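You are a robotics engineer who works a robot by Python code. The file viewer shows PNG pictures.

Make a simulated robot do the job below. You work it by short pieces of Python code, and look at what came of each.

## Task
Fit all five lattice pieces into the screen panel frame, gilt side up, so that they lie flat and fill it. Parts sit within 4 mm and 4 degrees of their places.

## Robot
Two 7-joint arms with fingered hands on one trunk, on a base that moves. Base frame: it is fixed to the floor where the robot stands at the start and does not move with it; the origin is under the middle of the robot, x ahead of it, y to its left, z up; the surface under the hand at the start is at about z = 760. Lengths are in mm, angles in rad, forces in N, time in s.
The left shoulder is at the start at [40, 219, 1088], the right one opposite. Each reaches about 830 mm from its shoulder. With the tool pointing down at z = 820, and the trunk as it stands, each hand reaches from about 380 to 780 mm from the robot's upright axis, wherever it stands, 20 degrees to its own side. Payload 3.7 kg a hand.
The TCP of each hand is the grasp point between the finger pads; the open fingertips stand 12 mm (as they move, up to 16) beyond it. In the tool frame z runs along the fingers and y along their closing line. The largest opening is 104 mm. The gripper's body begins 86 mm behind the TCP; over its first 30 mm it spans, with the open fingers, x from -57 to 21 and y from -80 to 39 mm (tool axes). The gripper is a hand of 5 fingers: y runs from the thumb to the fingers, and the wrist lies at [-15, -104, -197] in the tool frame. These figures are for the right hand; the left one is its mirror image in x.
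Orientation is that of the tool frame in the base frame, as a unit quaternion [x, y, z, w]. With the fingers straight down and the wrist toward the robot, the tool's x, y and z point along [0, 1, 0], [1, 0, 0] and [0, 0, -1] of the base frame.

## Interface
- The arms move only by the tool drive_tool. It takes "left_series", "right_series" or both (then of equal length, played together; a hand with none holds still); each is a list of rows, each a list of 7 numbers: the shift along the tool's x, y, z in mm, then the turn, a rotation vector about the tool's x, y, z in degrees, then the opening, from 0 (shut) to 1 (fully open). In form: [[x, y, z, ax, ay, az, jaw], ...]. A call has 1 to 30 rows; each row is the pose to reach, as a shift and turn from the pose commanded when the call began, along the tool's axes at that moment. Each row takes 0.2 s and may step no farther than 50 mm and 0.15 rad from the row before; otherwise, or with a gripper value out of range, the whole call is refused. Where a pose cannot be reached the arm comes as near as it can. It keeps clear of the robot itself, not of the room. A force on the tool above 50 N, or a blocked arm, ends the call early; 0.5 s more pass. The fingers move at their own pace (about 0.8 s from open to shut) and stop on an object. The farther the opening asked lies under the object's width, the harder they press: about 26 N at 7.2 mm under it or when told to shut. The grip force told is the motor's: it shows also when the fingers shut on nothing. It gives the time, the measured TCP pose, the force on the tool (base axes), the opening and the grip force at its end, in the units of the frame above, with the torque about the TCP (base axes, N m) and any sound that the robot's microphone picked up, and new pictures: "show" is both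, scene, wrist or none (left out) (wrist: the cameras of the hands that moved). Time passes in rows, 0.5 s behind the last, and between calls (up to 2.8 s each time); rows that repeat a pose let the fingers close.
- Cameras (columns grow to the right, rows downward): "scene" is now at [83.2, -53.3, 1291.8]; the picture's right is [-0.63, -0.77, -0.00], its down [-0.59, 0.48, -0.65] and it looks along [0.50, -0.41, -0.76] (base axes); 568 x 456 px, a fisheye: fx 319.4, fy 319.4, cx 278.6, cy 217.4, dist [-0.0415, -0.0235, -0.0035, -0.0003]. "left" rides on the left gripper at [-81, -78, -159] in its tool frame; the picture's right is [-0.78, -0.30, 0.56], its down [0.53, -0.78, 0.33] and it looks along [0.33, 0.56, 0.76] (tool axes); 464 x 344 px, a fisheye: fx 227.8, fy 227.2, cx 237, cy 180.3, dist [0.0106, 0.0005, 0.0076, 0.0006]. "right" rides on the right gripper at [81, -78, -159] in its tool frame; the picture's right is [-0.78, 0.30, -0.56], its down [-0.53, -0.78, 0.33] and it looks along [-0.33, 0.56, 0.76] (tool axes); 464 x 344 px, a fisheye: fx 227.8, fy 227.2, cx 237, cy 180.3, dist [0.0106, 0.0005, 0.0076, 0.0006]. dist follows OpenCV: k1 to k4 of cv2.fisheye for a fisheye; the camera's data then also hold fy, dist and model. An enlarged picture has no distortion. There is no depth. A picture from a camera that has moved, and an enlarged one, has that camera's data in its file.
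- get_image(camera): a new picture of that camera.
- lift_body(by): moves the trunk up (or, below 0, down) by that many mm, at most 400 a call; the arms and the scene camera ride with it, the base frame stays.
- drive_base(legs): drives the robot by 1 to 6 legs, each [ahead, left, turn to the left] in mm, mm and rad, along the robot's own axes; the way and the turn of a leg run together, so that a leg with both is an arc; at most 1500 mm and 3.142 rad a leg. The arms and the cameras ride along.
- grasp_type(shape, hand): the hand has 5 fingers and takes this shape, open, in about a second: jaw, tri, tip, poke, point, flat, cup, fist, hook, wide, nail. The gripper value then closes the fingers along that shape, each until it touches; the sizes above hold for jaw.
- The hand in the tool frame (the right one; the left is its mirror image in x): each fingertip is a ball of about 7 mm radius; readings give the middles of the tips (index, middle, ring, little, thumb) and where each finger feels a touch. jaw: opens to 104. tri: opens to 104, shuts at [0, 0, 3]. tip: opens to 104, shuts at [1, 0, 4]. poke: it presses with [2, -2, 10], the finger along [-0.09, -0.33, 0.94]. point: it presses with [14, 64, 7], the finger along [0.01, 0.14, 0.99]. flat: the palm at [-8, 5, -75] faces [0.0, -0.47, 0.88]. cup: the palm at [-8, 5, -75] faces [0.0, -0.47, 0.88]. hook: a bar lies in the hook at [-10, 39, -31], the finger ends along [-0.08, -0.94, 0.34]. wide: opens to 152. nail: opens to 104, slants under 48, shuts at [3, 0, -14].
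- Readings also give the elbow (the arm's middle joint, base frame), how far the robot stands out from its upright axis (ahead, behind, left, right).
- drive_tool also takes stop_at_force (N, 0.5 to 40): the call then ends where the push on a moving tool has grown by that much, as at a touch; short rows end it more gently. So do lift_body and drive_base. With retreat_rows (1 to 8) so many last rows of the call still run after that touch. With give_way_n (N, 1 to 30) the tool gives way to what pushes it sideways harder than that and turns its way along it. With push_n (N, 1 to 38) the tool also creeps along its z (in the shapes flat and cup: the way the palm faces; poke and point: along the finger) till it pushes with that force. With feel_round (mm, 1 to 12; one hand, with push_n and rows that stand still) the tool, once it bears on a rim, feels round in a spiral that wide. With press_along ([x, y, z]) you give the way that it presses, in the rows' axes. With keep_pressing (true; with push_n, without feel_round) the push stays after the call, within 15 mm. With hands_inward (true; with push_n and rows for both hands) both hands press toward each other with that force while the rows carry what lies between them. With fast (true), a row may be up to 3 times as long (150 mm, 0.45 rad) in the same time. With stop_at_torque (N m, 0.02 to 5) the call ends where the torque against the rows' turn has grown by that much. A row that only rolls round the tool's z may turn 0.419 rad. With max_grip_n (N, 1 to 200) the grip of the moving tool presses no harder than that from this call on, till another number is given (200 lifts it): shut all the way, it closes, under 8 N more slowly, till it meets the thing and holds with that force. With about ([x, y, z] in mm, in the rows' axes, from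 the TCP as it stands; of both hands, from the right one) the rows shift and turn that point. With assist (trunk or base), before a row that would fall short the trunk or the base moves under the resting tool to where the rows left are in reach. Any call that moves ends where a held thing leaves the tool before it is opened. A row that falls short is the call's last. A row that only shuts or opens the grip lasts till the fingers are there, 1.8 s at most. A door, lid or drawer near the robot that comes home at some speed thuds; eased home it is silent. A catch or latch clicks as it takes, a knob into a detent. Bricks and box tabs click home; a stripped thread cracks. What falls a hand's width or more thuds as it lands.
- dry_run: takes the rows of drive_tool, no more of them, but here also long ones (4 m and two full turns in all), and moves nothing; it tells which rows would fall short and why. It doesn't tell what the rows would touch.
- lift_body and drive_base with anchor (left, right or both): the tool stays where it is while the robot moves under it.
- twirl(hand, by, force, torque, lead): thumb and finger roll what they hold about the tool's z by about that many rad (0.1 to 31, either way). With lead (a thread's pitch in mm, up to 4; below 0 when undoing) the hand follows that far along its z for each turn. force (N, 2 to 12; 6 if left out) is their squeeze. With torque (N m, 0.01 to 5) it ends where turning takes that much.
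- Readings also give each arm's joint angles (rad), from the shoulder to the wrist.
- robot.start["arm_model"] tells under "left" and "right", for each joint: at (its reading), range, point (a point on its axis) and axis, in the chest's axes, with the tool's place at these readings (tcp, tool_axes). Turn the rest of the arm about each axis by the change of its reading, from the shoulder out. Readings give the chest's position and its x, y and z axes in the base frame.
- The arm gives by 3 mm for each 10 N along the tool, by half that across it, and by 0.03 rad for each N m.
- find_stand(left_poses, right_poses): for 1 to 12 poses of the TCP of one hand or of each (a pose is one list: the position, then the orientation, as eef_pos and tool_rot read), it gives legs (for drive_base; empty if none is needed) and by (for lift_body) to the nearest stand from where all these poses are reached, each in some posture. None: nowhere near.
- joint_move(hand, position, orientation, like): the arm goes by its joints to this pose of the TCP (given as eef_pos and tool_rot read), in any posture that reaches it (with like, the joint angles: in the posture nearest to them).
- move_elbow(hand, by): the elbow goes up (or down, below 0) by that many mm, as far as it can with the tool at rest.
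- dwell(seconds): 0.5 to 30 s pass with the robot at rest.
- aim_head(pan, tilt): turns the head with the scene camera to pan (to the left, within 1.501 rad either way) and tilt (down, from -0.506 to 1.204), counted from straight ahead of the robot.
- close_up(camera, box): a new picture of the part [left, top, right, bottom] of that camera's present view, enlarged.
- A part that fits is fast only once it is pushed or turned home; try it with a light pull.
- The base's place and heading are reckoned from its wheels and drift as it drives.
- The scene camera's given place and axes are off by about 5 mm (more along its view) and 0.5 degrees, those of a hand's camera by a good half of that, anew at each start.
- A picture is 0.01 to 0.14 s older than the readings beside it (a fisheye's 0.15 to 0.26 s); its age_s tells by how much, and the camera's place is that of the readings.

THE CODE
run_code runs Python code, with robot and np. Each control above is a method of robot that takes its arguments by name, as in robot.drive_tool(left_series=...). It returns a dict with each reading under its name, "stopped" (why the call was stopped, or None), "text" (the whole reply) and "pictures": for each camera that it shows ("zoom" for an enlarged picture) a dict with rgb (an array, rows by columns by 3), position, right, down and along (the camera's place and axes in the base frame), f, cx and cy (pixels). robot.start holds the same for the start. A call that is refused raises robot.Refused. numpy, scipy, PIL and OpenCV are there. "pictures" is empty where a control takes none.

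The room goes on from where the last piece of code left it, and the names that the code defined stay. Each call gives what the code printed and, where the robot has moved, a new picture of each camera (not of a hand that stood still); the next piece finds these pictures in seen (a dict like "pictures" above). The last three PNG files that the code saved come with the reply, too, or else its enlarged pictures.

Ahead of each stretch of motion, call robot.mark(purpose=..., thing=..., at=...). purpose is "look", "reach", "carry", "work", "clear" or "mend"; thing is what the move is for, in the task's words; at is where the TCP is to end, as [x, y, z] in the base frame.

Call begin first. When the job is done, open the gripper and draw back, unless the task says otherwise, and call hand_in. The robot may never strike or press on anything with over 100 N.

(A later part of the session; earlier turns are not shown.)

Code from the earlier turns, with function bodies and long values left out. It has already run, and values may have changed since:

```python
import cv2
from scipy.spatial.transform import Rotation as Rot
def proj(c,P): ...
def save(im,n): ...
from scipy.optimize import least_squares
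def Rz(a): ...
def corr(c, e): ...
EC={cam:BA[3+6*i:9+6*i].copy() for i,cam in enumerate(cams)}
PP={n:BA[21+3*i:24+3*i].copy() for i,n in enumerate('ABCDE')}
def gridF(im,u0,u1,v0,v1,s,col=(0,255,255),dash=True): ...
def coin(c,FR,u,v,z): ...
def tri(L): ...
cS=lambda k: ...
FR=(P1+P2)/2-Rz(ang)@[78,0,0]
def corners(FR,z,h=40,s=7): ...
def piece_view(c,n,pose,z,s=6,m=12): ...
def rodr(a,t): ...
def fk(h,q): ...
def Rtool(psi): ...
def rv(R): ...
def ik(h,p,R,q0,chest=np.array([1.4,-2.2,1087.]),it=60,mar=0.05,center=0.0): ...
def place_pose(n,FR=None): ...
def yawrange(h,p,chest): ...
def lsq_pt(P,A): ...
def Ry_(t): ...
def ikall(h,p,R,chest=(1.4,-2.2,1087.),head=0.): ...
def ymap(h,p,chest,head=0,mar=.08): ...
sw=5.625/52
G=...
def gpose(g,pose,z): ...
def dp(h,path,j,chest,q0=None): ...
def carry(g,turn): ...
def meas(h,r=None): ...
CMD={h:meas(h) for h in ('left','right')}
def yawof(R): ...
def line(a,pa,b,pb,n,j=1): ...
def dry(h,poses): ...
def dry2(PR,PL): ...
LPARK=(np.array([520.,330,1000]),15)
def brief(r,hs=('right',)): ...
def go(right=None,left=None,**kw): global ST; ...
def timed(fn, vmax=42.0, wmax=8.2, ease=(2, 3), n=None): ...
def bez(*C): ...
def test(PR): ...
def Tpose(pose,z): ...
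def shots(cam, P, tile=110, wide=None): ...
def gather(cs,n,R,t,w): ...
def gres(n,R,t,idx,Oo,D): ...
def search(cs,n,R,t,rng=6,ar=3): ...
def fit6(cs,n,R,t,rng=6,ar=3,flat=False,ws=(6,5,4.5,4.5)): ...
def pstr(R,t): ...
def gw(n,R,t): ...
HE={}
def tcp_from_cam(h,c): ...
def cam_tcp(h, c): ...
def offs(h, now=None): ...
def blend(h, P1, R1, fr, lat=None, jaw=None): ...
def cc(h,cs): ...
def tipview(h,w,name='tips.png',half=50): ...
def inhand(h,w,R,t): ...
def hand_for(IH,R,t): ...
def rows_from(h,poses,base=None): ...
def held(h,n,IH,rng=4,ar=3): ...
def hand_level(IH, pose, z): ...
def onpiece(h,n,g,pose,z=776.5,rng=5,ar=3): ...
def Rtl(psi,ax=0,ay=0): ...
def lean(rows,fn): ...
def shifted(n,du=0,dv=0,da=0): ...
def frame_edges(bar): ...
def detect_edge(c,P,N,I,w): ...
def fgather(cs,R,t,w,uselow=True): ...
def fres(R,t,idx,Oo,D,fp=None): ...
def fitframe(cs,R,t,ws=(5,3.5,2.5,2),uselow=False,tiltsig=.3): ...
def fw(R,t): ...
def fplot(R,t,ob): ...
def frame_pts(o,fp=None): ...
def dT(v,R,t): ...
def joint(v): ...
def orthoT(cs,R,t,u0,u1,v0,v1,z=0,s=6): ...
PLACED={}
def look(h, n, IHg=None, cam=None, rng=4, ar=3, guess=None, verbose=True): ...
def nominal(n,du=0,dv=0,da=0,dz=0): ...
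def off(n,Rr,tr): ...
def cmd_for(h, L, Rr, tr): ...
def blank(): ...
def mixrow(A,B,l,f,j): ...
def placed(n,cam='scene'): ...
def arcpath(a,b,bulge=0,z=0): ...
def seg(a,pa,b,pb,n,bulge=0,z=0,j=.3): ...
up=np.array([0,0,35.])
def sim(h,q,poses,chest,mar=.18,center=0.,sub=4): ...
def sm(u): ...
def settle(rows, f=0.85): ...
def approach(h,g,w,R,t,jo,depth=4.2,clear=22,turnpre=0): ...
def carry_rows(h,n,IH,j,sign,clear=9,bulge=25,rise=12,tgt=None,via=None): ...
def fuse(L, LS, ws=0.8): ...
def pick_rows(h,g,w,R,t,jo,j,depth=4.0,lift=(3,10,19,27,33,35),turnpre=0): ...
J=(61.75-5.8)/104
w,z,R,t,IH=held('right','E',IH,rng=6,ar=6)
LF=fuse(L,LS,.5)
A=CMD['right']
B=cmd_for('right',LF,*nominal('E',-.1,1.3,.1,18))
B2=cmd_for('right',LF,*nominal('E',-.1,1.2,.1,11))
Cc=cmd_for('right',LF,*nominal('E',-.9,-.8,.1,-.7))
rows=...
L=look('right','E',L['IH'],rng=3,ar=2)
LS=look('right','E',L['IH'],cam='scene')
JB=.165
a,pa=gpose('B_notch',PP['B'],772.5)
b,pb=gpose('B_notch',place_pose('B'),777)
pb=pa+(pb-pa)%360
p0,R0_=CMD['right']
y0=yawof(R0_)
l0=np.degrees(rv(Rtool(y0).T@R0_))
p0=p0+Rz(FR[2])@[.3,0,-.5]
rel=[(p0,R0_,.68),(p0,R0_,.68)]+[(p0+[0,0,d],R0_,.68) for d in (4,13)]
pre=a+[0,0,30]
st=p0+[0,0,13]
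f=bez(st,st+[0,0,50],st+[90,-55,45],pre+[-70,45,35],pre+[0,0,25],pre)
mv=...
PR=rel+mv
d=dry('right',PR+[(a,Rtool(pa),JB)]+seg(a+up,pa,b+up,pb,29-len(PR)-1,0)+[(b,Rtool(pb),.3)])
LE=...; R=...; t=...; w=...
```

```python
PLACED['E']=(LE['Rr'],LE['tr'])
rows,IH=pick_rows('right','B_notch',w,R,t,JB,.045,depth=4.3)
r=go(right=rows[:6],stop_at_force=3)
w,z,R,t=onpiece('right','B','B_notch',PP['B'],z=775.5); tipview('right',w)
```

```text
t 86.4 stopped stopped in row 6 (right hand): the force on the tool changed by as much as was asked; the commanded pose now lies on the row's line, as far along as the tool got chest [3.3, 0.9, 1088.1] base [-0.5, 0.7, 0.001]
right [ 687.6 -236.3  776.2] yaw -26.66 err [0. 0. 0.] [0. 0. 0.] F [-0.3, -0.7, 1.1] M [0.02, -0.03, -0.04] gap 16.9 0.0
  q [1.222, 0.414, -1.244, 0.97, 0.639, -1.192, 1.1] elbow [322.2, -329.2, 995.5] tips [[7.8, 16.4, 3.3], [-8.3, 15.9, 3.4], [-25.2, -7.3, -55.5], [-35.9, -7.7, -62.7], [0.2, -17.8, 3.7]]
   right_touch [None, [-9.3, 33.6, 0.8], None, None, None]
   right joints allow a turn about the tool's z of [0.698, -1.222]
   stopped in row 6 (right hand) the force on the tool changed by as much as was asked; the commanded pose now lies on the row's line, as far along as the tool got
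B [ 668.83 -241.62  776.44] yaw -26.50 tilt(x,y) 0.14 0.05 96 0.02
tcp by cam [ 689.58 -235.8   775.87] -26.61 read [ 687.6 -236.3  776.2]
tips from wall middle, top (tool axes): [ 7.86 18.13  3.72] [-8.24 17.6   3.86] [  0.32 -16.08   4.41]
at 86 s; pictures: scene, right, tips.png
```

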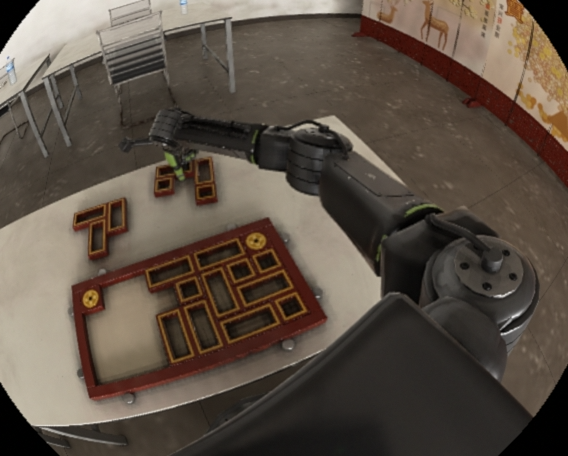

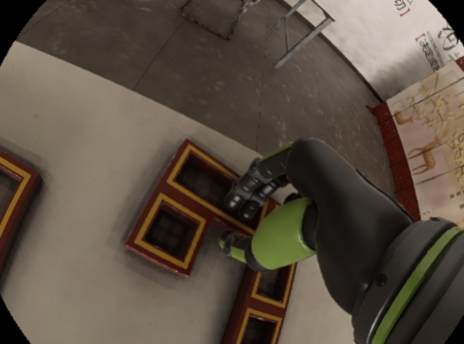

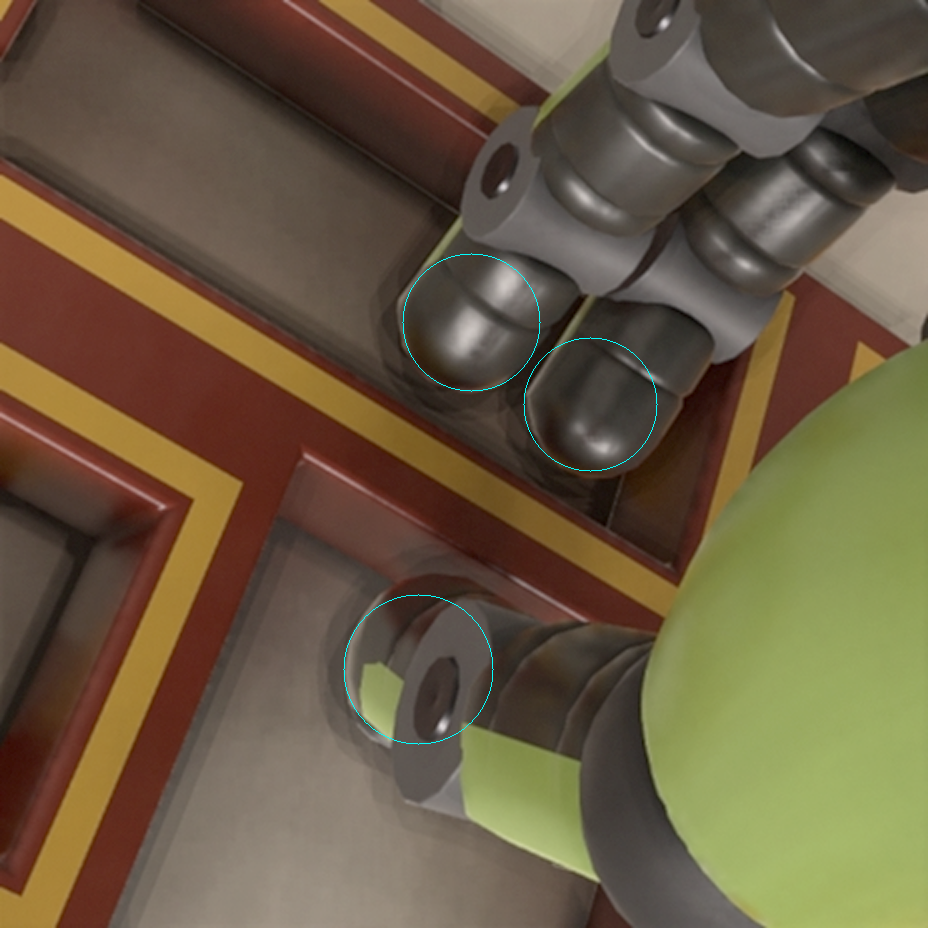

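```python
Rc=rows[5][1]; CMD['right']=(meas('right')[0],Rc); p0=CMD['right'][0]+Rc@[.3,-1.2,0]
r=go(right=[(p0+[0,0,.3],Rc,.1),(p0,Rc,.1)]+[(p0-[0,0,d],Rc,.1) for d in (1.2,2.2,3.0,3.6,3.8)],stop_at_force=2)
if r['stopped']: CMD['right']=(meas('right')[0],Rc)
w,z,R,t=onpiece('right','B','B_notch',PP['B'],z=775.5); tipview('right',w)
```

```text
t 88.2 stopped stopped in row 6 (right hand): the force on the tool changed by as much as was asked; the commanded pose now lies on the row's line, as far along as the tool got chest [1.3, 0.3, 1088.5] base [-0.5, 0.7, 0.001]
right [ 689.5 -236.9  776.7] yaw -26.66 err [0. 0. 0.] [0. 0. 0.] F [-0.2, -0.9, 1.3] M [0.02, 0.01, -0.01] gap 12.3 8.6
  q [1.22, 0.415, -1.243, 0.97, 0.637, -1.19, 1.096] elbow [322.3, -330.0, 993.4] tips [[8.0, 12.6, 2.1], [-9.0, 11.2, 3.1], [-24.9, -4.9, -65.4], [-37.2, -6.0, -70.3], [-0.3, -10.9, 1.6]]
   right_touch [[8.5, 5.3, 3.3], [-9.3, 6.0, 3.8], None, None, [0.0, -4.0, 1.7]]
   right joints allow a turn about the tool's z of [0.698, -1.222]
   stopped in row 6 (right hand) the force on the tool changed by as much as was asked; the commanded pose now lies on the row's line, as far along as the tool got
B [ 671.63 -242.45  777.52] yaw -28.23 tilt(x,y) 0.06 0.07 101 0.026
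tcp by cam [ 689.53 -236.09  776.12] -26.57 read [ 689.5 -236.9  776.7]
tips from wall middle, top (tool axes): [ 8.05 10.85  3.37] [-8.98  9.95  4.43] [ -0.93 -12.4    3.05]
at 88 s; pictures: scene, right, tips.png
```

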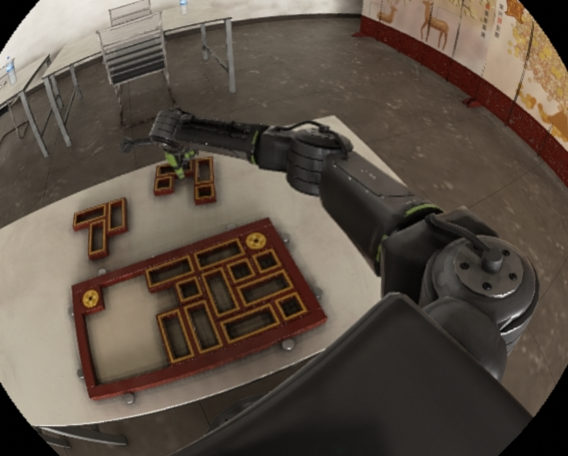

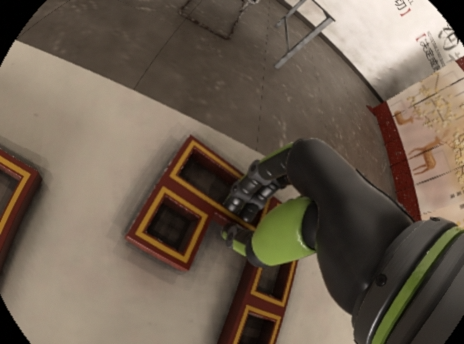

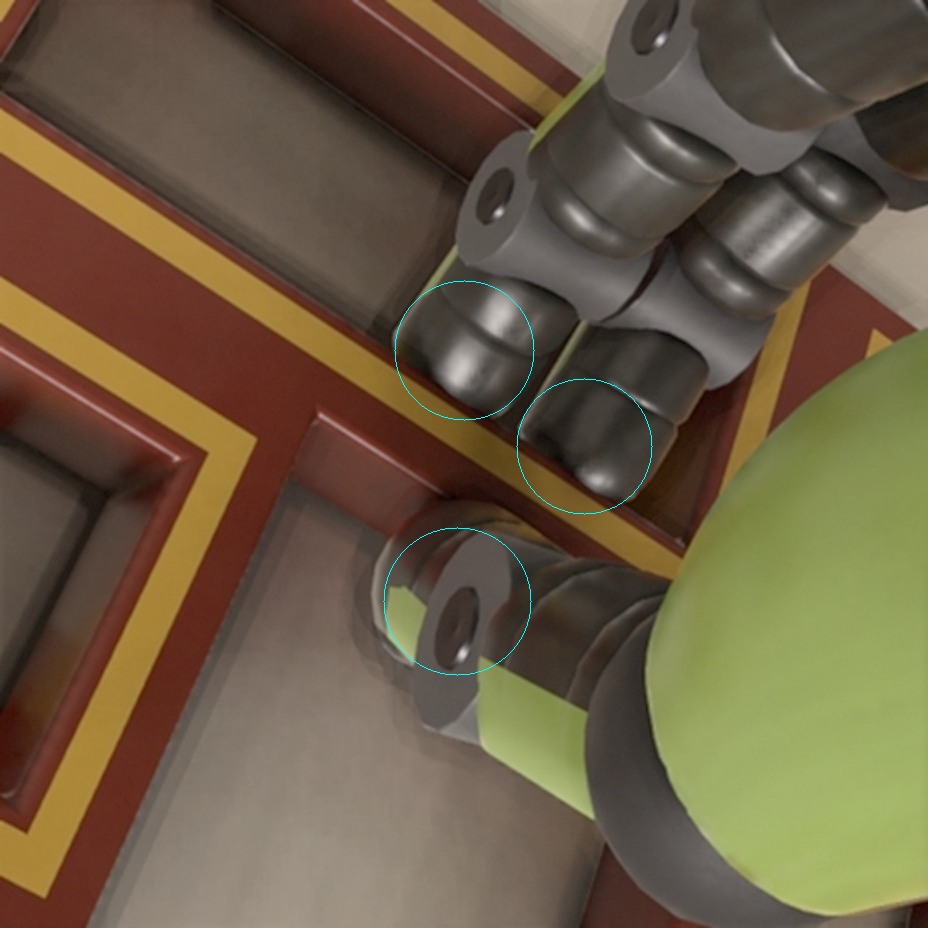

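```python
R2=Rz(-.8)@Rc@Rot.from_rotvec(np.radians([-4,0,0])).as_matrix(); A=CMD['right']; p1=A[0]+Rc@[0,-1.0,0]
rows2=[(A[0],Rc,.142),mixrow(A,(p1,R2),.6,0,.142)]+[(p1-[0,0,d],R2,.142) for d in (1.0,2.1,3.0,3.3)]
r=go(right=rows2,stop_at_force=5)
if r['stopped']: CMD['right']=(meas('right')[0],R2)
w,z,R,t=onpiece('right','B','B_notch',[670,-242,-28],z=776); tipview('right',w)
```

```text
t 89.5 stopped None chest [1.4, 0.3, 1088.5] base [-0.5, 0.7, 0.001]
right [ 688.2 -235.4  773.3] yaw -27.42 err [-0.4   1.06 -0.1 ] [-0.37 -0.01 -0.31] F [-0.8, -0.1, 1.2] M [0.01, -0.01, -0.01] gap 15.0 0.0
  q [1.196, 0.435, -1.264, 1.042, 0.552, -1.194, 1.19] elbow [317.4, -334.6, 984.7] tips [[9.2, 12.7, 3.1], [-9.2, 12.9, 3.2], [-24.4, -4.6, -64.8], [-37.2, -6.0, -70.3], [0.7, -11.1, 1.9]]
   right_touch [None, [-7.6, 5.9, 3.2], None, None, [0.9, -4.4, 2.0]]
   right joints allow a turn about the tool's z of [0.698, -1.396]
B [ 670.93 -239.98  775.12] yaw -27.74 tilt(x,y) 0.16 -0.01 101 0.018
tcp by cam [ 688.51 -233.9   771.6 ] -27.41 read [ 688.2 -235.4  773.3]
tips from wall middle, top (tool axes): [ 8.44 11.28  5.71] [-9.96 11.59  5.81] [ -0.2  -12.5    6.24]
at 90 s; pictures: scene, right, tips.png
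```

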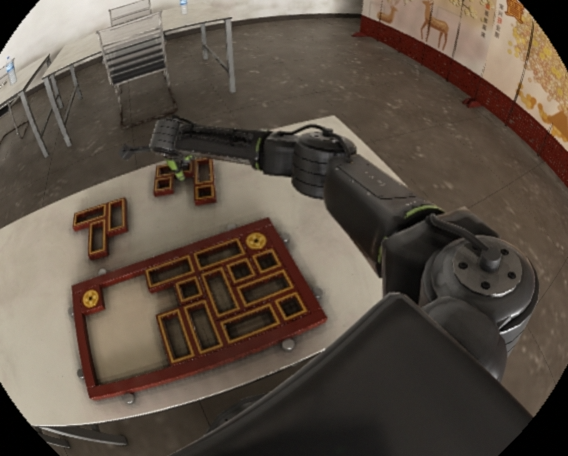

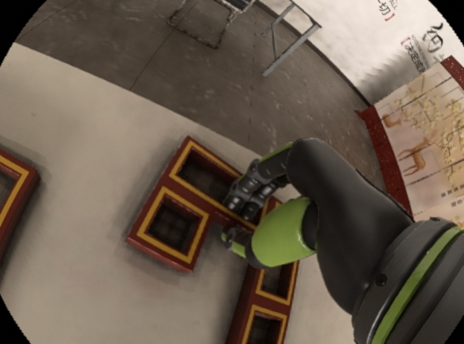

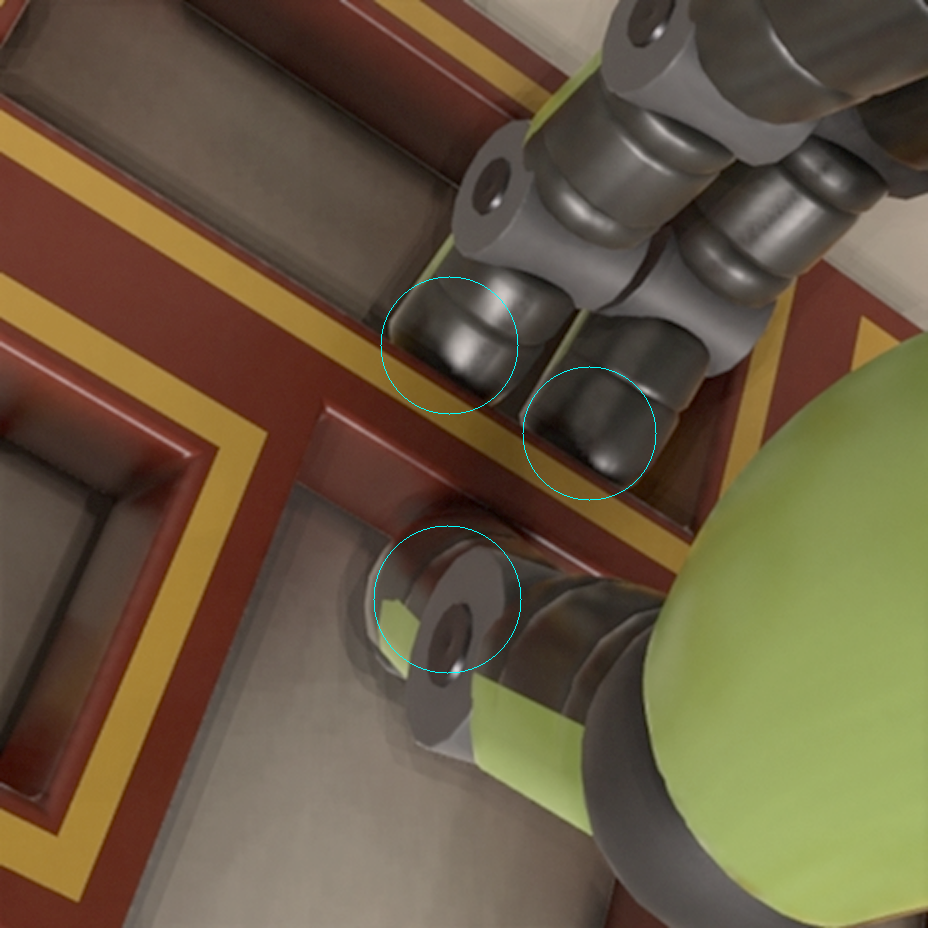

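```python
IH=inhand('right',w,R,t); p0,R0_=CMD['right']; J=.043; p0=p0-[0,0,1.0]
robot.mark(purpose='carry',thing='lattice piece B',at=list(map(float,b)))
r=go(right=[(p0,R0_,.142),(p0,R0_,J),(p0,R0_,J)]+[(p0+[0,0,d],R0_,J) for d in (3,9,16,22,25,26)])
w,z,R,t,IH=held('right','B',IH,rng=6,ar=6); tipview('right',w)
```

```text
t 91.8 stopped None chest [1.6, 0.2, 1088.5] base [-0.5, 0.7, 0.001]
right [ 687.  -235.3  797.3] yaw -27.42 err [-1.6   1.16 -1.1 ] [-0.31 -0.11 -0.31] F [-0.6, 0.1, -1.9] M [0.05, 0.02, 0.02] gap 8.8 16.6
  q [1.225, 0.449, -1.243, 1.082, 0.567, -1.243, 1.171] elbow [320.9, -339.9, 994.8] tips [[9.0, 9.9, 3.0], [-7.8, 9.8, 2.7], [-24.4, -4.6, -64.8], [-37.3, -5.7, -70.9], [-0.2, -10.0, 2.0]]
   right_touch [[8.4, 5.4, 3.3], [-7.3, 4.5, 2.6], None, None, [0.1, -4.3, 2.1]]
   right joints allow a turn about the tool's z of [0.698, -1.396]
held [ 670.65 -241.68  801.64] yaw -26.93 tilt(x,y) 1.38 -2.83 102 0.019 in hand [-13.99 -13.24  -5.08] change [-0.51 -0.72 -0.61] [-1.91  2.48 -0.68]
at 92 s; pictures: scene, right, tips.png
```

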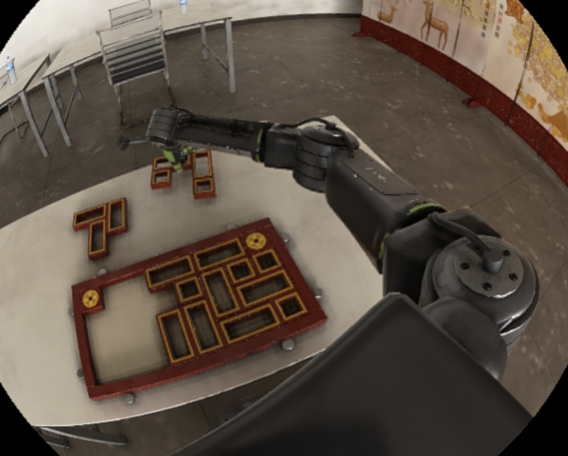

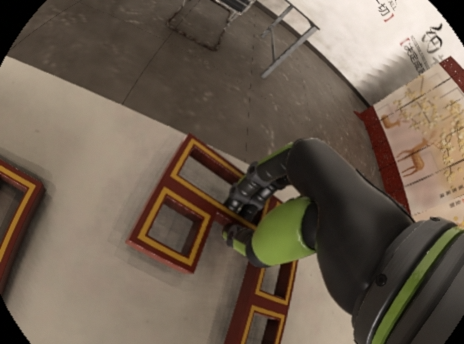

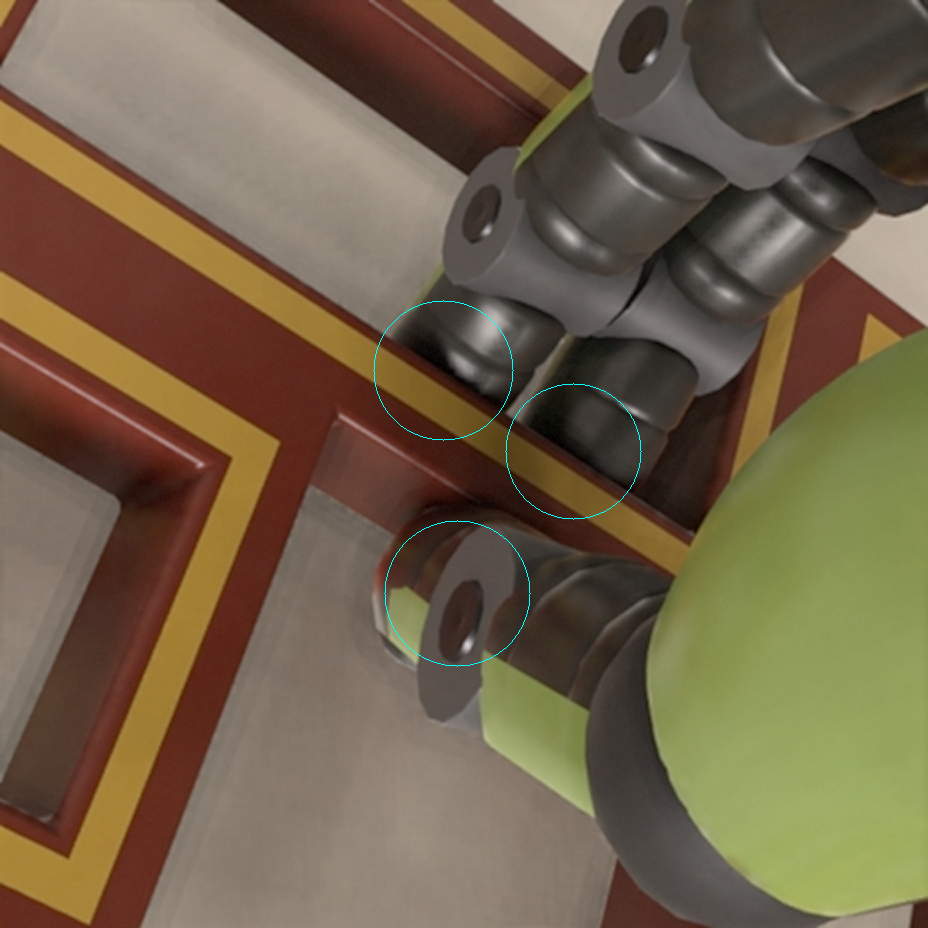

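```python
def Rv(a): return Rot.from_euler('y',a,degrees=True).as_matrix()
def carry_to(h,Pd,Rd,j,sign,via):
    p0,R0_=CMD[h]; y0=yawof(R0_); y1=yawof(Rd); dy=(y1-y0+180)%360-180
    if sign and dy*sign<0: dy+=360*sign
    l0=np.degrees(rv(Rtool(y0).T@R0_)); l1=np.degrees(rv(Rtool(y1).T@Rd)); f=bez(p0,*via,Pd)
    return settle(lean(timed(lambda u:(f(u),y0+dy*u,j),wmax=8.3,vmax=36,ease=(2,3)),lambda u:l0+(l1-l0)*min(1,u*2)))
Rn,tn=nominal('B',0,-1,0,16+14); Rf,tf=Tpose(FR,779.7)
Pd,Rd=hand_for(IH,Rf@Rv(-3)@Rn,tf+Rf@tn); p0=CMD['right'][0]
PR=carry_to('right',Pd,Rd,J,1,[p0+(Pd-p0)*.15+[0,0,42],p0+(Pd-p0)*.5+[0,0,22],p0+(Pd-p0)*.85+[0,0,16]]); print(len(PR),Pd)
print(np.array([x[0] for x in PR]).round()[::3])
d=dry('right',PR+[(PR[-1][0]-[0,0,30],PR[-1][1],J)]); print(d)
if d.startswith('every'):
    r=go(right=PR)
    L=look('right','B',IH,rng=6,ar=5); print(L['IH'][1]-IH[1],np.degrees(rv(L['IH'][0]@IH[0].T)))
    LS=look('right','B',L['IH'],cam='scene'); blank()
```

```text
27 [344.53  74.73 805.66]
[[ 686. -234.  801.]
 [ 656. -207.  815.]
 [ 614. -169.  823.]
 [ 564. -124.  826.]
 [ 512.  -77.  825.]
 [ 460.  -30.  821.]
 [ 412.   14.  817.]
 [ 371.   51.  811.]
 [ 347.   73.  806.]]
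every row is in reach
right fingertips at the last pose, as now bent (base frame): [[333.0, 71.0, 768.0], [337.0, 88.0, 769.0], [353.0, 98.0, 838.0], [358.0, 109.0, 845.0], [354.0, 75.0, 770.0]]
t 97.7 stopped None chest [2.6, 1.5, 1087.1] base [-0.5, 0.7, 0.001]
right [344.6  77.7 803.2] yaw 165.03 err [ 0.07  2.97 -2.46] [-0.07 -0.23 -0.05] F [-0.8, -0.5, -1.8] M [0.04, -0.01, 0.02] gap 9.2 18.2
  q [1.227, 0.061, -1.386, 1.391, 1.833, -1.625, -1.569] elbow [340.1, -218.9, 983.5] tips [[8.2, 10.0, 3.3], [-8.9, 9.6, 2.9], [-24.4, -4.6, -64.8], [-37.3, -5.7, -70.9], [-0.2, -10.0, 2.0]]
   right_touch [[8.4, 7.1, 2.1], [-8.7, 4.6, 2.9], None, None, [-0.1, -4.5, 1.8]]
   right joints allow a turn about the tool's z of [4.014, -1.745]
right frame [368.96 -53.04 778.91] yaw -14.11 tilt(x,y) -0.28 -1.98 121 0.11 | piece pts 105 0.023
   B off (u,v,z) [ 2.81 -4.61 27.59] turn -0.36 tilt about u,v 0.22 1.03
[-0.25 -0.18  0.52] [-2.04 -0.68 -0.02]
scene frame [368.36 -59.63 779.6 ] yaw -14.54 tilt(x,y) -0.01 0.02 254 0.15 | piece pts 116 0.042
   B off (u,v,z) [-0.99  2.17 26.59] turn -0.02 tilt about u,v 0.41 -0.84
at 98 s; pictures: scene, right
```

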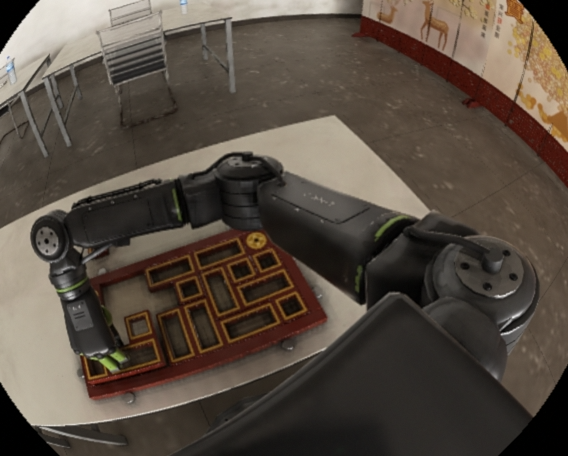

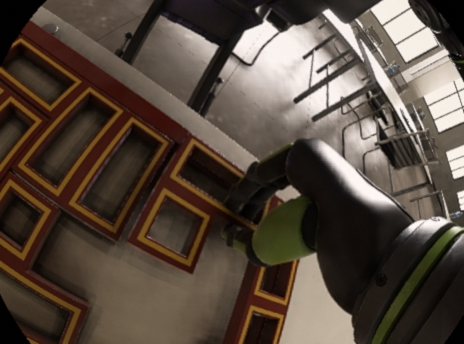

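```python
def flatfit(cs,n,Rf,tf,q0):
    # (du,dv,da) of a seated piece, given the frame's pose
    q=np.array(q0,float)
    for w in (5,4.5):
        T=lambda q:(Rf@nominal(n,*q)[0],tf+Rf@nominal(n,*q)[1]); ob=gather(cs,n,*T(q),w)
        o=least_squares(lambda v:gres(n,*T(v),*ob),q,loss='cauchy',f_scale=.2); q=o.x
    return q,len(ob[0]),1.48*np.median(np.abs(o.fun))
def refframe(cs,Rf,tf,PQ,ws=(7,5,4.5,4.5)):
    for w in ws:
        T=lambda n,R,t:(R@nominal(n,*PQ[n])[0],t+R@nominal(n,*PQ[n])[1]); obs={n:gather(cs,n,*T(n,Rf,tf),w) for n in PQ}
        f=lambda v:np.concatenate([gres(n,*T(n,*dT(v,Rf,tf)),*obs[n]) for n in PQ if len(obs[n][0])])
        o=least_squares(f,np.zeros(6),loss='cauchy',f_scale=.3); Rf,tf=dT(o.x,Rf,tf)
    return Rf,tf,len(o.fun),1.48*np.median(np.abs(o.fun))
PQ={}
for n,q0 in (('C',(.9,.4,0)),('D',(.6,-.2,0)),('E',(-.7,-.9,0))):
    q,k,sd=flatfit(LE['cs'],n,LE['Rf'],LE['tf'],q0); PQ[n]=q; print(n,q,k,round(sd,3))
def byref(L,n):
    Rf,tf,k,sd=refframe(L['cs'],*Tpose(FR,779),{m:PQ[m] for m in PQ if m!=n}); o=dict(L); o.update(Rf=Rf,tf=tf,Rr=Rf.T@L['R'],tr=Rf.T@(L['t']-tf))
    print('by seated pieces',pstr(Rf,tf),k,round(sd,3),'\n  ',n,off(n,o['Rr'],o['tr'])); return o
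L=byref(L,'B'); LS2=byref(LS,'B')
```

```text
C [ 0.82  0.27 -0.  ] 179 0.075
D [ 0.59 -0.3   0.08] 170 0.053
E [-0.66 -0.9   0.04] 169 0.077
by seated pieces [369.72 -60.47 778.49] yaw -14.12 tilt(x,y) 0.20 -0.19 194 0.031 
   B off (u,v,z) [-0.72  2.41 26.59] turn -0.33 tilt about u,v 0.19 -0.82
by seated pieces [368.28 -59.62 779.6 ] yaw -14.56 tilt(x,y) -0.07 -0.02 527 0.032 
   B off (u,v,z) [-0.92  2.15 26.75] turn -0.01 tilt about u,v 0.46 -0.78
at 98 s; pictures: none, as the robot has not moved
```

```python
LF=fuse(L,LS2,.65)
def nomt(n,du,dv,da,dz,tv=0): R,t=nominal(n,du,dv,da,dz); return Rv(tv)@R,t
A=CMD['right']; B=cmd_for('right',LF,*nomt('B',.9,-.7,0,22,-4)); B2=cmd_for('right',LF,*nomt('B',.9,-.7,0,15,-4)); B3=cmd_for('right',LF,*nomt('B',-1.2,-.7,0,11.5,-4))
rows=[mixrow(A,B,l,f,J) for l,f in ((.45,.2),(.9,.6),(1,1))]+[mixrow(B,B2,f,f,J) for f in (.45,1)]+[mixrow(B2,B3,l,f,J) for l,f in ((.5,.7),(.92,.96),(1,1))]
r=go(right=rows,stop_at_force=5)
def look2(h,n,IH,rng=4,ar=3):
    L=look(h,n,IH,rng=rng,ar=ar,verbose=False); print('in hand change',L['IH'][1]-IH[1],np.degrees(rv(L['IH'][0]@IH[0].T))); L=byref(L,n)
    LS=byref(look(h,n,L['IH'],cam='scene',verbose=False),n); blank(); return L,LS
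L,LS=look2('right','B',L['IH'])
```

```text
t 99.8 stopped None chest [2.7, 1.6, 1087.4] base [-0.5, 0.7, 0.001]
right [344.1  73.6 785.1] yaw 164.89 err [ 0.28  1.77 -4.7 ] [-0.23  0.17 -0.32] F [-0.2, 0.5, -1.3] M [-0.03, 0.01, 0.03] gap 8.6 14.4
  q [1.229, 0.072, -1.438, 1.419, 1.792, -1.58, -1.559] elbow [341.0, -223.0, 983.7] tips [[8.2, 10.0, 3.3], [-8.9, 9.6, 2.9], [-24.4, -4.6, -64.8], [-37.3, -5.7, -70.9], [-0.2, -10.0, 2.0]]
   right_touch [[7.8, 4.6, 3.1], [-8.8, 5.2, 2.8], None, None, [-0.4, -4.7, 1.8]]
   right joints allow a turn about the tool's z of [2.793, -1.92]
in hand change [-0.07 -0.12  0.46] [0.22 0.69 0.37]
by seated pieces [369.22 -59.42 778.15] yaw -14.52 tilt(x,y) -0.02 -0.07 197 0.028 
   B off (u,v,z) [-0.63 -1.3   9.75] turn -0.26 tilt about u,v -0.65 -4.13
by seated pieces [368.44 -59.49 779.85] yaw -14.55 tilt(x,y) -0.00 0.03 524 0.056 
   B off (u,v,z) [-0.72 -1.4   9.91] turn -0.38 tilt about u,v -0.93 -4.17
at 100 s; pictures: scene, right
```

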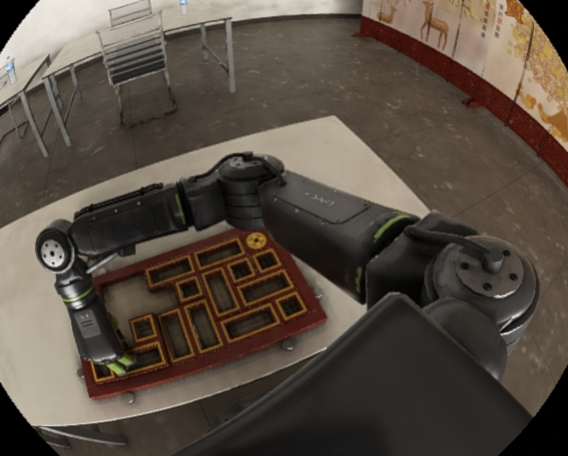

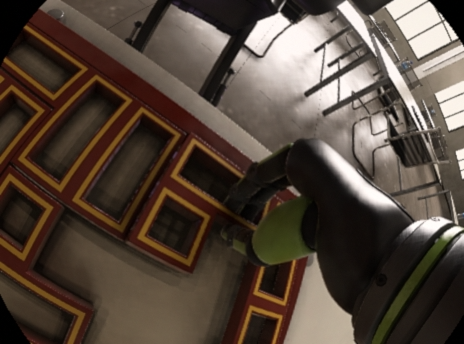

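```python
LF=fuse(L,LS,.5)
A=CMD['right']; B=cmd_for('right',LF,*nomt('B',-1.1,-.4,0,6,-2.2)); B2=cmd_for('right',LF,*nomt('B',-1.1,.1,0,-.8,0))
rows=[mixrow(A,B,l,f,J) for l,f in ((.5,.35),(1,1))]+[mixrow(B,B2,l,f,J) for l,f in ((.45,.45),(.8,.8),(.97,.97),(1,1))]
r=go(right=rows,stop_at_force=6)
L,LS=look2('right','B',L['IH'])
```

```text
t 101.5 stopped None chest [2.7, 1.3, 1087.4] base [-0.5, 0.7, 0.001]
right [343.5  75.4 775.6] yaw 165.36 err [-0.01  1.98 -4.36] [-0.4  -0.35 -0.14] F [0.6, -1.1, 0.2] M [0.0, 0.0, 0.03] gap 8.7 14.3
  q [1.197, 0.063, -1.426, 1.358, 1.82, -1.59, -1.623] elbow [336.0, -217.8, 975.4] tips [[8.2, 10.0, 3.3], [-8.9, 9.6, 2.9], [-24.4, -4.6, -64.8], [-37.3, -5.7, -70.9], [-1.1, -10.1, 1.6]]
   right_touch [[8.4, 5.3, 2.6], [-8.5, 4.9, 2.9], None, None, [-1.1, -4.7, 1.7]]
   right joints allow a turn about the tool's z of [2.967, -1.745]
Traceback (most recent call last):
  File "code63", line 8, in look2
    L=look(h,n,IH,rng=rng,ar=ar,verbose=False); print('in hand change',L['IH'][1]-IH[1],np.degrees(rv(L['IH'][0]@IH[0].T))); L=byref(L,n)
  File "code42", line 14, in look
    R1,t1,ob1,sd1=fitframe(cs,Rf,tf,uselow=True,ws=(6,5,3.5,2.5,2.5,2.5))
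                  ~~~~~~~~^^^^^^^^^^^^^^^^^^^^^^^^^^^^^^^^^^^^^^^^^^^^^^^
  File "code39", line 66, in fitframe
    o=least_squares(f,np.zeros(6),loss='cauchy',f_scale=.15 if w<3 else .5)
  File "code39", line 65, in f
    return np.r_[fres(R2,t+v[:3],*ob),np.degrees(rv(R2@Ri.T))[:2]/tiltsig*.1]
                 ~~~~^^^^^^^^^^^^^^^^
TypeError: fres() missing 3 required positional arguments: 'idx', 'Oo', and 'D'
at 101 s; pictures: scene, right, 633_zoom.png, 634_zoom.png, 635_zoom.png
```

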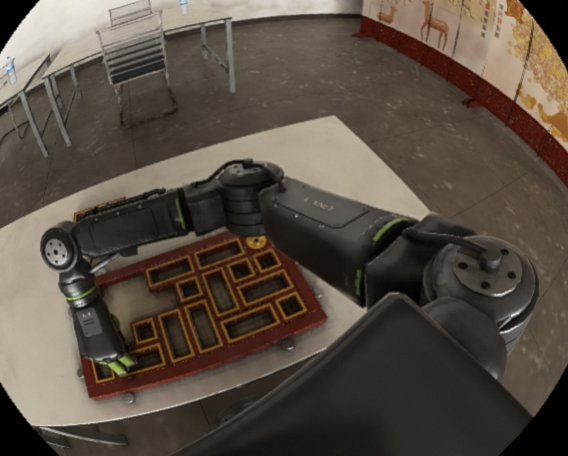

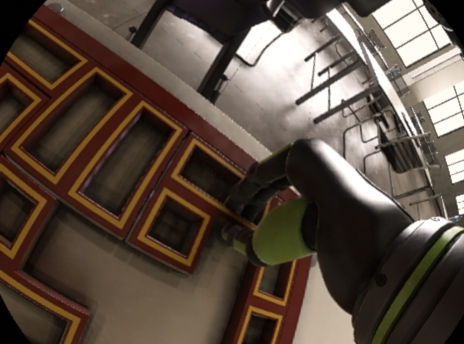

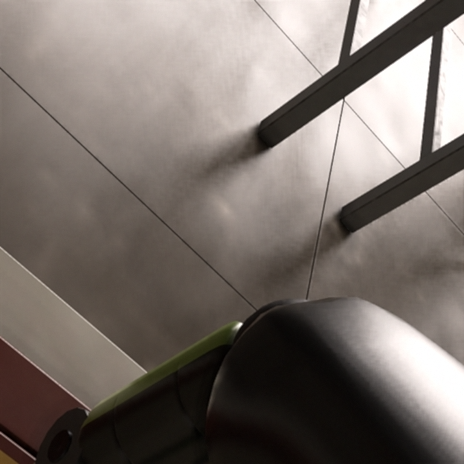

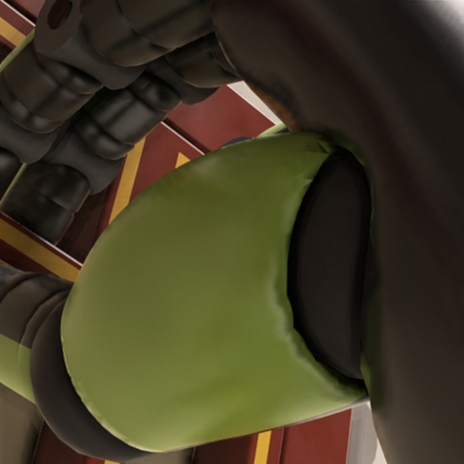

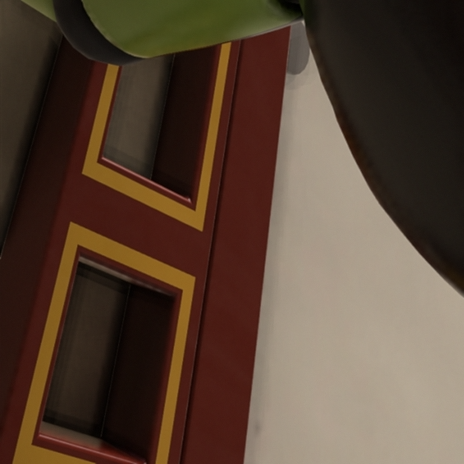

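```python
def look3(h,n,IHg,cam=None,rng=4,ar=3):
    cam=cam or h; wh=robot.get_image(camera=h)['pictures'][h]; p,Rt=cam_tcp(h,wh); R,t=Rt@IHg[0],p+Rt@IHg[1]
    Rf,tf=Tpose(FR,779.2)
    P=np.vstack([gw(n,R,t)]+[gw(m,Rf@nominal(m)[0],tf+Rf@nominal(m)[1]) for m in PQ if m!=n])
    w,z=shots(cam,P,tile=100 if cam!='scene' else 90,wide=wh if cam==h else None); cs=cc(cam,z)
    R,t,ob,sd=fit6(cs,n,R,t,rng=rng,ar=ar,ws=(7,6,5,4.5,4.5)); o=dict(w=w,cs=cs,R=R,t=t); print(cam,'piece pts',len(ob[0]),round(sd,3))
    if cam==h: o['IH']=inhand(h,w,R,t); print('in hand',o['IH'][1],'change',o['IH'][1]-IHg[1],np.degrees(rv(o['IH'][0]@IHg[0].T)))
    return byref(o,n)
def look2(h,n,IH,rng=4,ar=3):
    L=look3(h,n,IH,rng=rng,ar=ar); LS=look3(h,n,L['IH'],cam='scene'); return L,LS
L,LS=look2('right','B',L['IH']); blank()
```

```text
right piece pts 109 0.024
in hand [-14.58 -13.77  -4.16] change [-0.27 -0.23 -0.05] [-0.56 -0.04  0.13]
by seated pieces [368.87 -60.38 780.54] yaw -14.55 tilt(x,y) -0.07 -0.02 296 0.032 
   B off (u,v,z) [-0.66  0.99  0.04] turn -0.04 tilt about u,v 0.04 -0.02
scene piece pts 114 0.063
by seated pieces [368.37 -59.55 779.81] yaw -14.57 tilt(x,y) -0.05 -0.00 449 0.03 
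   B off (u,v,z) [-0.91  0.72  0.4 ] turn -0.05 tilt about u,v -0.14 0.07
at 101 s; pictures: none, as the robot has not moved
```

```python
p0,R0_=CMD['right']; Fz=Rz(FR[2]); p1=p0+Fz@[.1,-1.25,0]; p2=p1+Fz@[1.0,0,0]
robot.mark(purpose='clear',thing='lattice piece B',at=list(map(float,p2+[0,0,26])))
r=go(right=[(p1,R0_,J),(p1,R0_,.142),(p1+Fz@[.6,0,2.5],R0_,.18),(p2+[0,0,8],R0_,.18),(p2+[0,0,17],R0_,.18),(p2+[0,0,24],R0_,.18),(p2+[0,0,26],R0_,.18)])
Rf,tf=Tpose(FR,779.2)
def seated(cam,names):
    P=np.vstack([gw(m,Rf@nominal(m)[0],tf+Rf@nominal(m)[1]) for m in set(names)|set(PQ)])
    w,z=shots(cam,P,tile=100 if cam!='scene' else 90); cs=cc(cam,z)
    R1,t1,k,sd=refframe(cs,Rf,tf,{m:PQ[m] for m in PQ if m not in names}); print(cam,pstr(R1,t1),k,round(sd,3)); out={}
    for n in names:
        R,t,ob,sd=fit6(cs,n,R1@nominal(n)[0],t1+R1@nominal(n)[1]); q,k,sd2=flatfit(cs,n,R1,t1,(0,0,0))
        print('  ',n,off(n,R1.T@R,R1.T@(t-t1)),len(ob[0]),round(sd,3),'| flat',q,round(sd2,3)); out[n]=q
    return out
q1=seated('right',['B']); q2=seated('scene',['B']); blank()
```

```text
t 103.8 stopped None chest [2.6, 1.6, 1087.4] base [-0.5, 0.7, 0.001]
right [343.4  73.7 803.5] yaw 165.36 err [-0.86  1.76 -2.46] [-0.42 -0.51 -0.14] F [-0.7, -0.3, 0.5] M [0.01, 0.01, 0.0] gap 19.1 0.0
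  q [1.23, 0.07, -1.393, 1.391, 1.848, -1.623, -1.581] elbow [342.0, -221.3, 983.7] tips [[9.2, 16.5, 4.2], [-8.7, 15.8, 4.0], [-24.2, -8.2, -55.7], [-37.0, -7.8, -62.6], [0.0, -17.5, 2.0]]
   right joints allow a turn about the tool's z of [4.014, -1.745]
right [370.01 -60.06 778.79] yaw -14.53 tilt(x,y) -0.13 -0.05 342 0.029
   B off (u,v,z) [-0.65  0.09  0.08] turn -0.02 tilt about u,v 0.05 -0.00 109 0.021 | flat [-0.67  0.14 -0.  ] 0.026
scene [368.37 -59.42 779.91] yaw -14.55 tilt(x,y) -0.02 -0.01 452 0.039
   B off (u,v,z) [-0.36  0.19 -0.36] turn -0.01 tilt about u,v 0.10 -0.13 113 0.049 | flat [-0.55  0.06 -0.03] 0.056
at 104 s; pictures: scene, right
```

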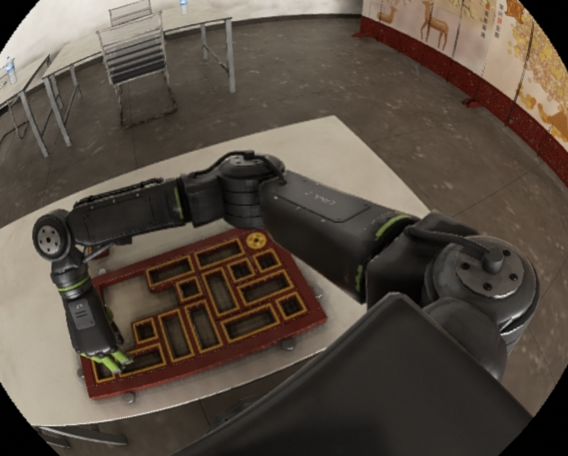

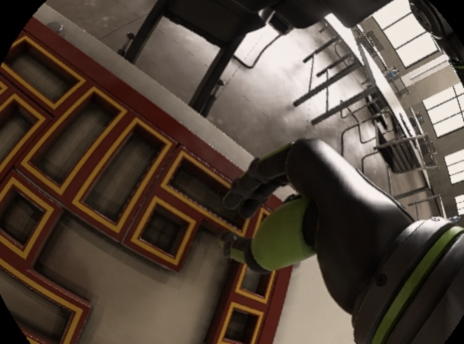

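```python
PQ['B']=(q1['B']+q2['B'])/2
G['A_dbl']=('A',.5,.92,0,21); JA=.29; LEAN=-3
a,pa=gpose('A_dbl',PP['A'],772.5); b,pb=gpose('A_dbl',place_pose('A'),777)
CMD['left']=(LPARK[0],Rtool(LPARK[1]))
p0,R0_=CMD['right']; y0=yawof(R0_); l0=np.degrees(rv(Rtool(y0).T@R0_)); pr=np.array([350,-380,900.])
f=bez(p0,p0+[0,-40,70],pr)
PR=lean(timed(lambda u:(f(u),y0+(130-y0)*u,.18+.4*u),vmax=42,ease=(2,3)),lambda u:l0*(1-u))
pl=CMD['left'][0]; pre=a+[0,0,32]; g=bez(pl,pl+[90,-90,-20],pre+[0,30,70],pre)
PL=settle(lean(timed(lambda u:(g(u),15+(pa-15)*sm(u*1.1),1+(JA-1)*sm(u*1.4)),vmax=36,ease=(3,3)),lambda u:[LEAN*u,0,0]))
PL=[(pl,CMD['left'][1],1)]*3+PL; print(len(PR),len(PL))
def dryb(PR,PL):
    n=max(len(PR),len(PL)); PR=PR+[PR[-1]]*(n-len(PR)); PL=PL+[PL[-1]]*(n-len(PL))
    try: return robot.dry_run(right_series=rows_from('right',PR),left_series=rows_from('left',PL))['text'].split('\n')[0]
    except robot.Refused as e: return 'REFUSED '+str(e)
d=dryb(PR,PL+[(a,Rtl(pa,LEAN),JA)]+seg(a+up,pa,b+up,pb,29-len(PL)-1,0)+[(b,Rtool(pb),.3)]); print(d)
if d.startswith('every'):
    robot.mark(purpose='reach',thing='lattice piece A',at=list(map(float,a)))
    ST=robot.grasp_type(shape='tri',hand='left')
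    r=go(right=PR,left=PL)
    w=robot.get_image(camera='left')['pictures']['left']; p,Rt=meas('left'); print('HE start',HE['left'][0],'now',Rt.T@(w['position']-p))
    w,z,R,t=onpiece('left','A','A_dbl',PP['A']); tipview('left',w)
```

```text
14 19
every row is in reach
t 109.6 stopped None chest [1.5, -2.3, 1088.9] base [-0.5, 0.7, 0.001]
right [ 348.  -376.7  899.5] yaw 129.99 err [-2.   3.3 -0.5] [-0.22 -0.08 -0.01] F [-0.3, 0.0, 0.3] M [0.02, 0.01, -0.01] gap 61.8 0.0
  q [1.225, 1.285, -1.107, 1.641, 2.11, -1.902, -1.791] elbow [142.5, -516.4, 1060.3] tips [[9.6, 37.5, 4.7], [-8.7, 36.6, 4.0], [-25.0, -7.6, -56.1], [-35.8, -7.9, -60.9], [0.2, -38.1, 2.9]]
left [686.7  16.1 805.3] yaw -18.80 err [-2.5   1.15  0.8 ] [-0.25  0.41  0.22] F [0.7, 0.3, -0.5] M [0.03, 0.02, -0.01] gap 28.5 0.0
  q [1.365, 0.15, -1.47, 0.874, -2.096, 0.86, -2.616] elbow [349.5, 246.4, 1025.9] tips [[-8.1, 22.0, 4.4], [8.8, 22.4, 4.2], [25.1, -7.5, -54.4], [37.2, -8.4, -62.4], [0.0, -22.5, 3.4]]
   left joints allow a turn about the tool's z of [0.175, -1.047]
   right joints allow a turn about the tool's z of [3.316, -1.396]
HE start [ -80.98  -79.42 -158.7 ] now [ -82.63  -77.46 -158.47]
A [678.26   4.94 777.54] yaw -19.07 tilt(x,y) -0.04 0.19 128 0.025
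tcp by cam [687.98  14.12 805.2 ] -18.84 read [686.7  16.1 805.3]
tips from wall middle, top (tool axes): [ -9.06  19.66 -24.4 ] [  7.85  19.99 -24.57] [ -1.12 -24.87 -23.21]
at 110 s; pictures: scene, right, left, tips.png
```

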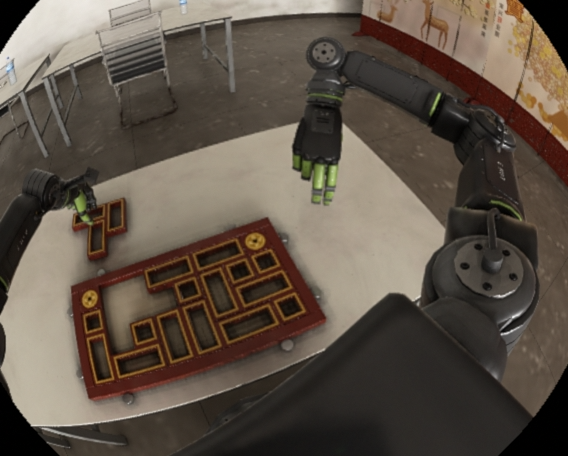

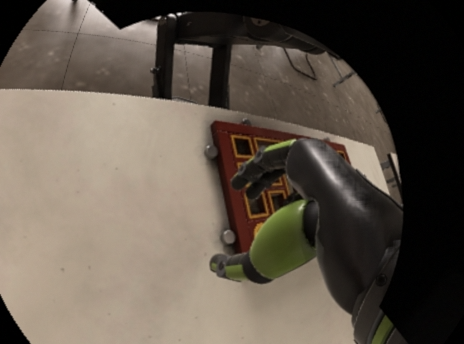

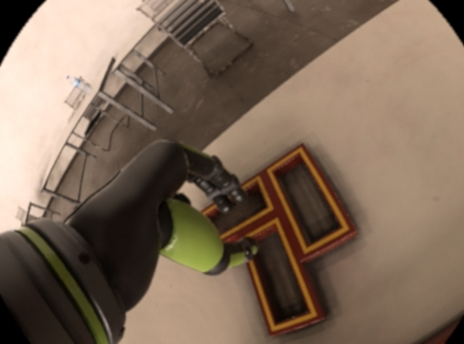

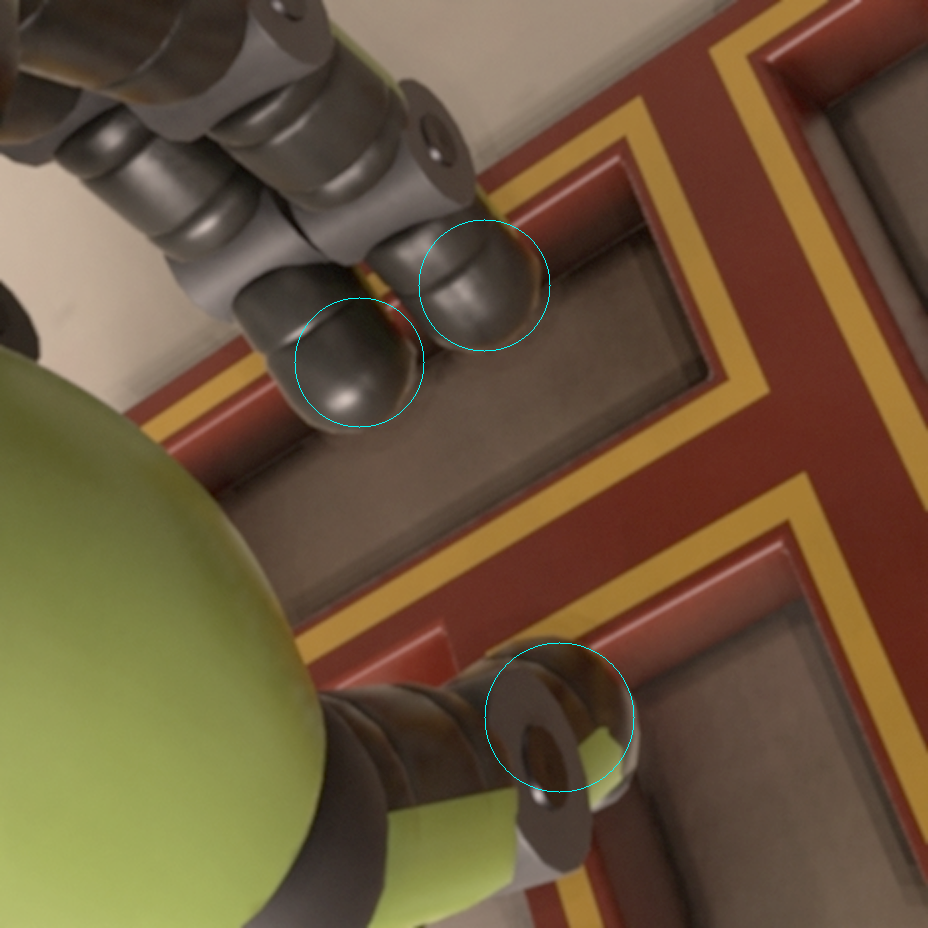

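```python
def cross(h,n,w,R,t,name='x.png'):
    p,Rt=cam_tcp(h,w); T=[(p+Rt@ST[h+'_fingertips'][k]-t)@R for k in (0,1,4)]
    ws_,zs_=shots('scene',gw(n,R,t),tile=120); R2,t2,ob,sd=fit6(cc('scene',zs_),n,R,t,flat=True); print('scene',pstr(R2,t2),len(ob[0]),sd)
    uv=proj(ws_,p).astype(int); zt=robot.close_up(camera='scene',box=[int(uv[0]-30),int(uv[1]-30),int(uv[0]+30),int(uv[1]+30)])['pictures']['zoom']; c=corr(zt,EC['scene'])
    im=cv2.resize(zt['rgb'],None,fx=2,fy=2,interpolation=cv2.INTER_CUBIC); im=(255*(im/255.)**.7).astype(np.uint8)
    an=np.linspace(0,2*np.pi,40)
    for q in T:
        P=R2@q+t2; d=P-c['position']; d/=np.linalg.norm(d); e1=np.cross(d,[0,0,1]); e1/=np.linalg.norm(e1); e2=np.cross(d,e1)
        cv2.polylines(im,[(proj(c,P+7*(np.cos(an)[:,None]*e1+np.sin(an)[:,None]*e2))*2+.5).astype(np.int32)],True,(0,255,255),1)
        dl=(p+Rt@[0,0,0]-corr(w,EC[h])['position']); dl/=np.linalg.norm(dl)
        cv2.line(im,tuple((proj(c,P)*2).astype(int).tolist()),tuple((proj(c,P+5*dl)*2).astype(int).tolist()),(255,0,0),1)
    save(im,name)
cross('left','A',w,R,t)
```

```text
scene [676.11   5.62 778.52] yaw -18.95 tilt(x,y) -0.04 0.19 110 0.06747489257951714
at 110 s; pictures: x.png
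```

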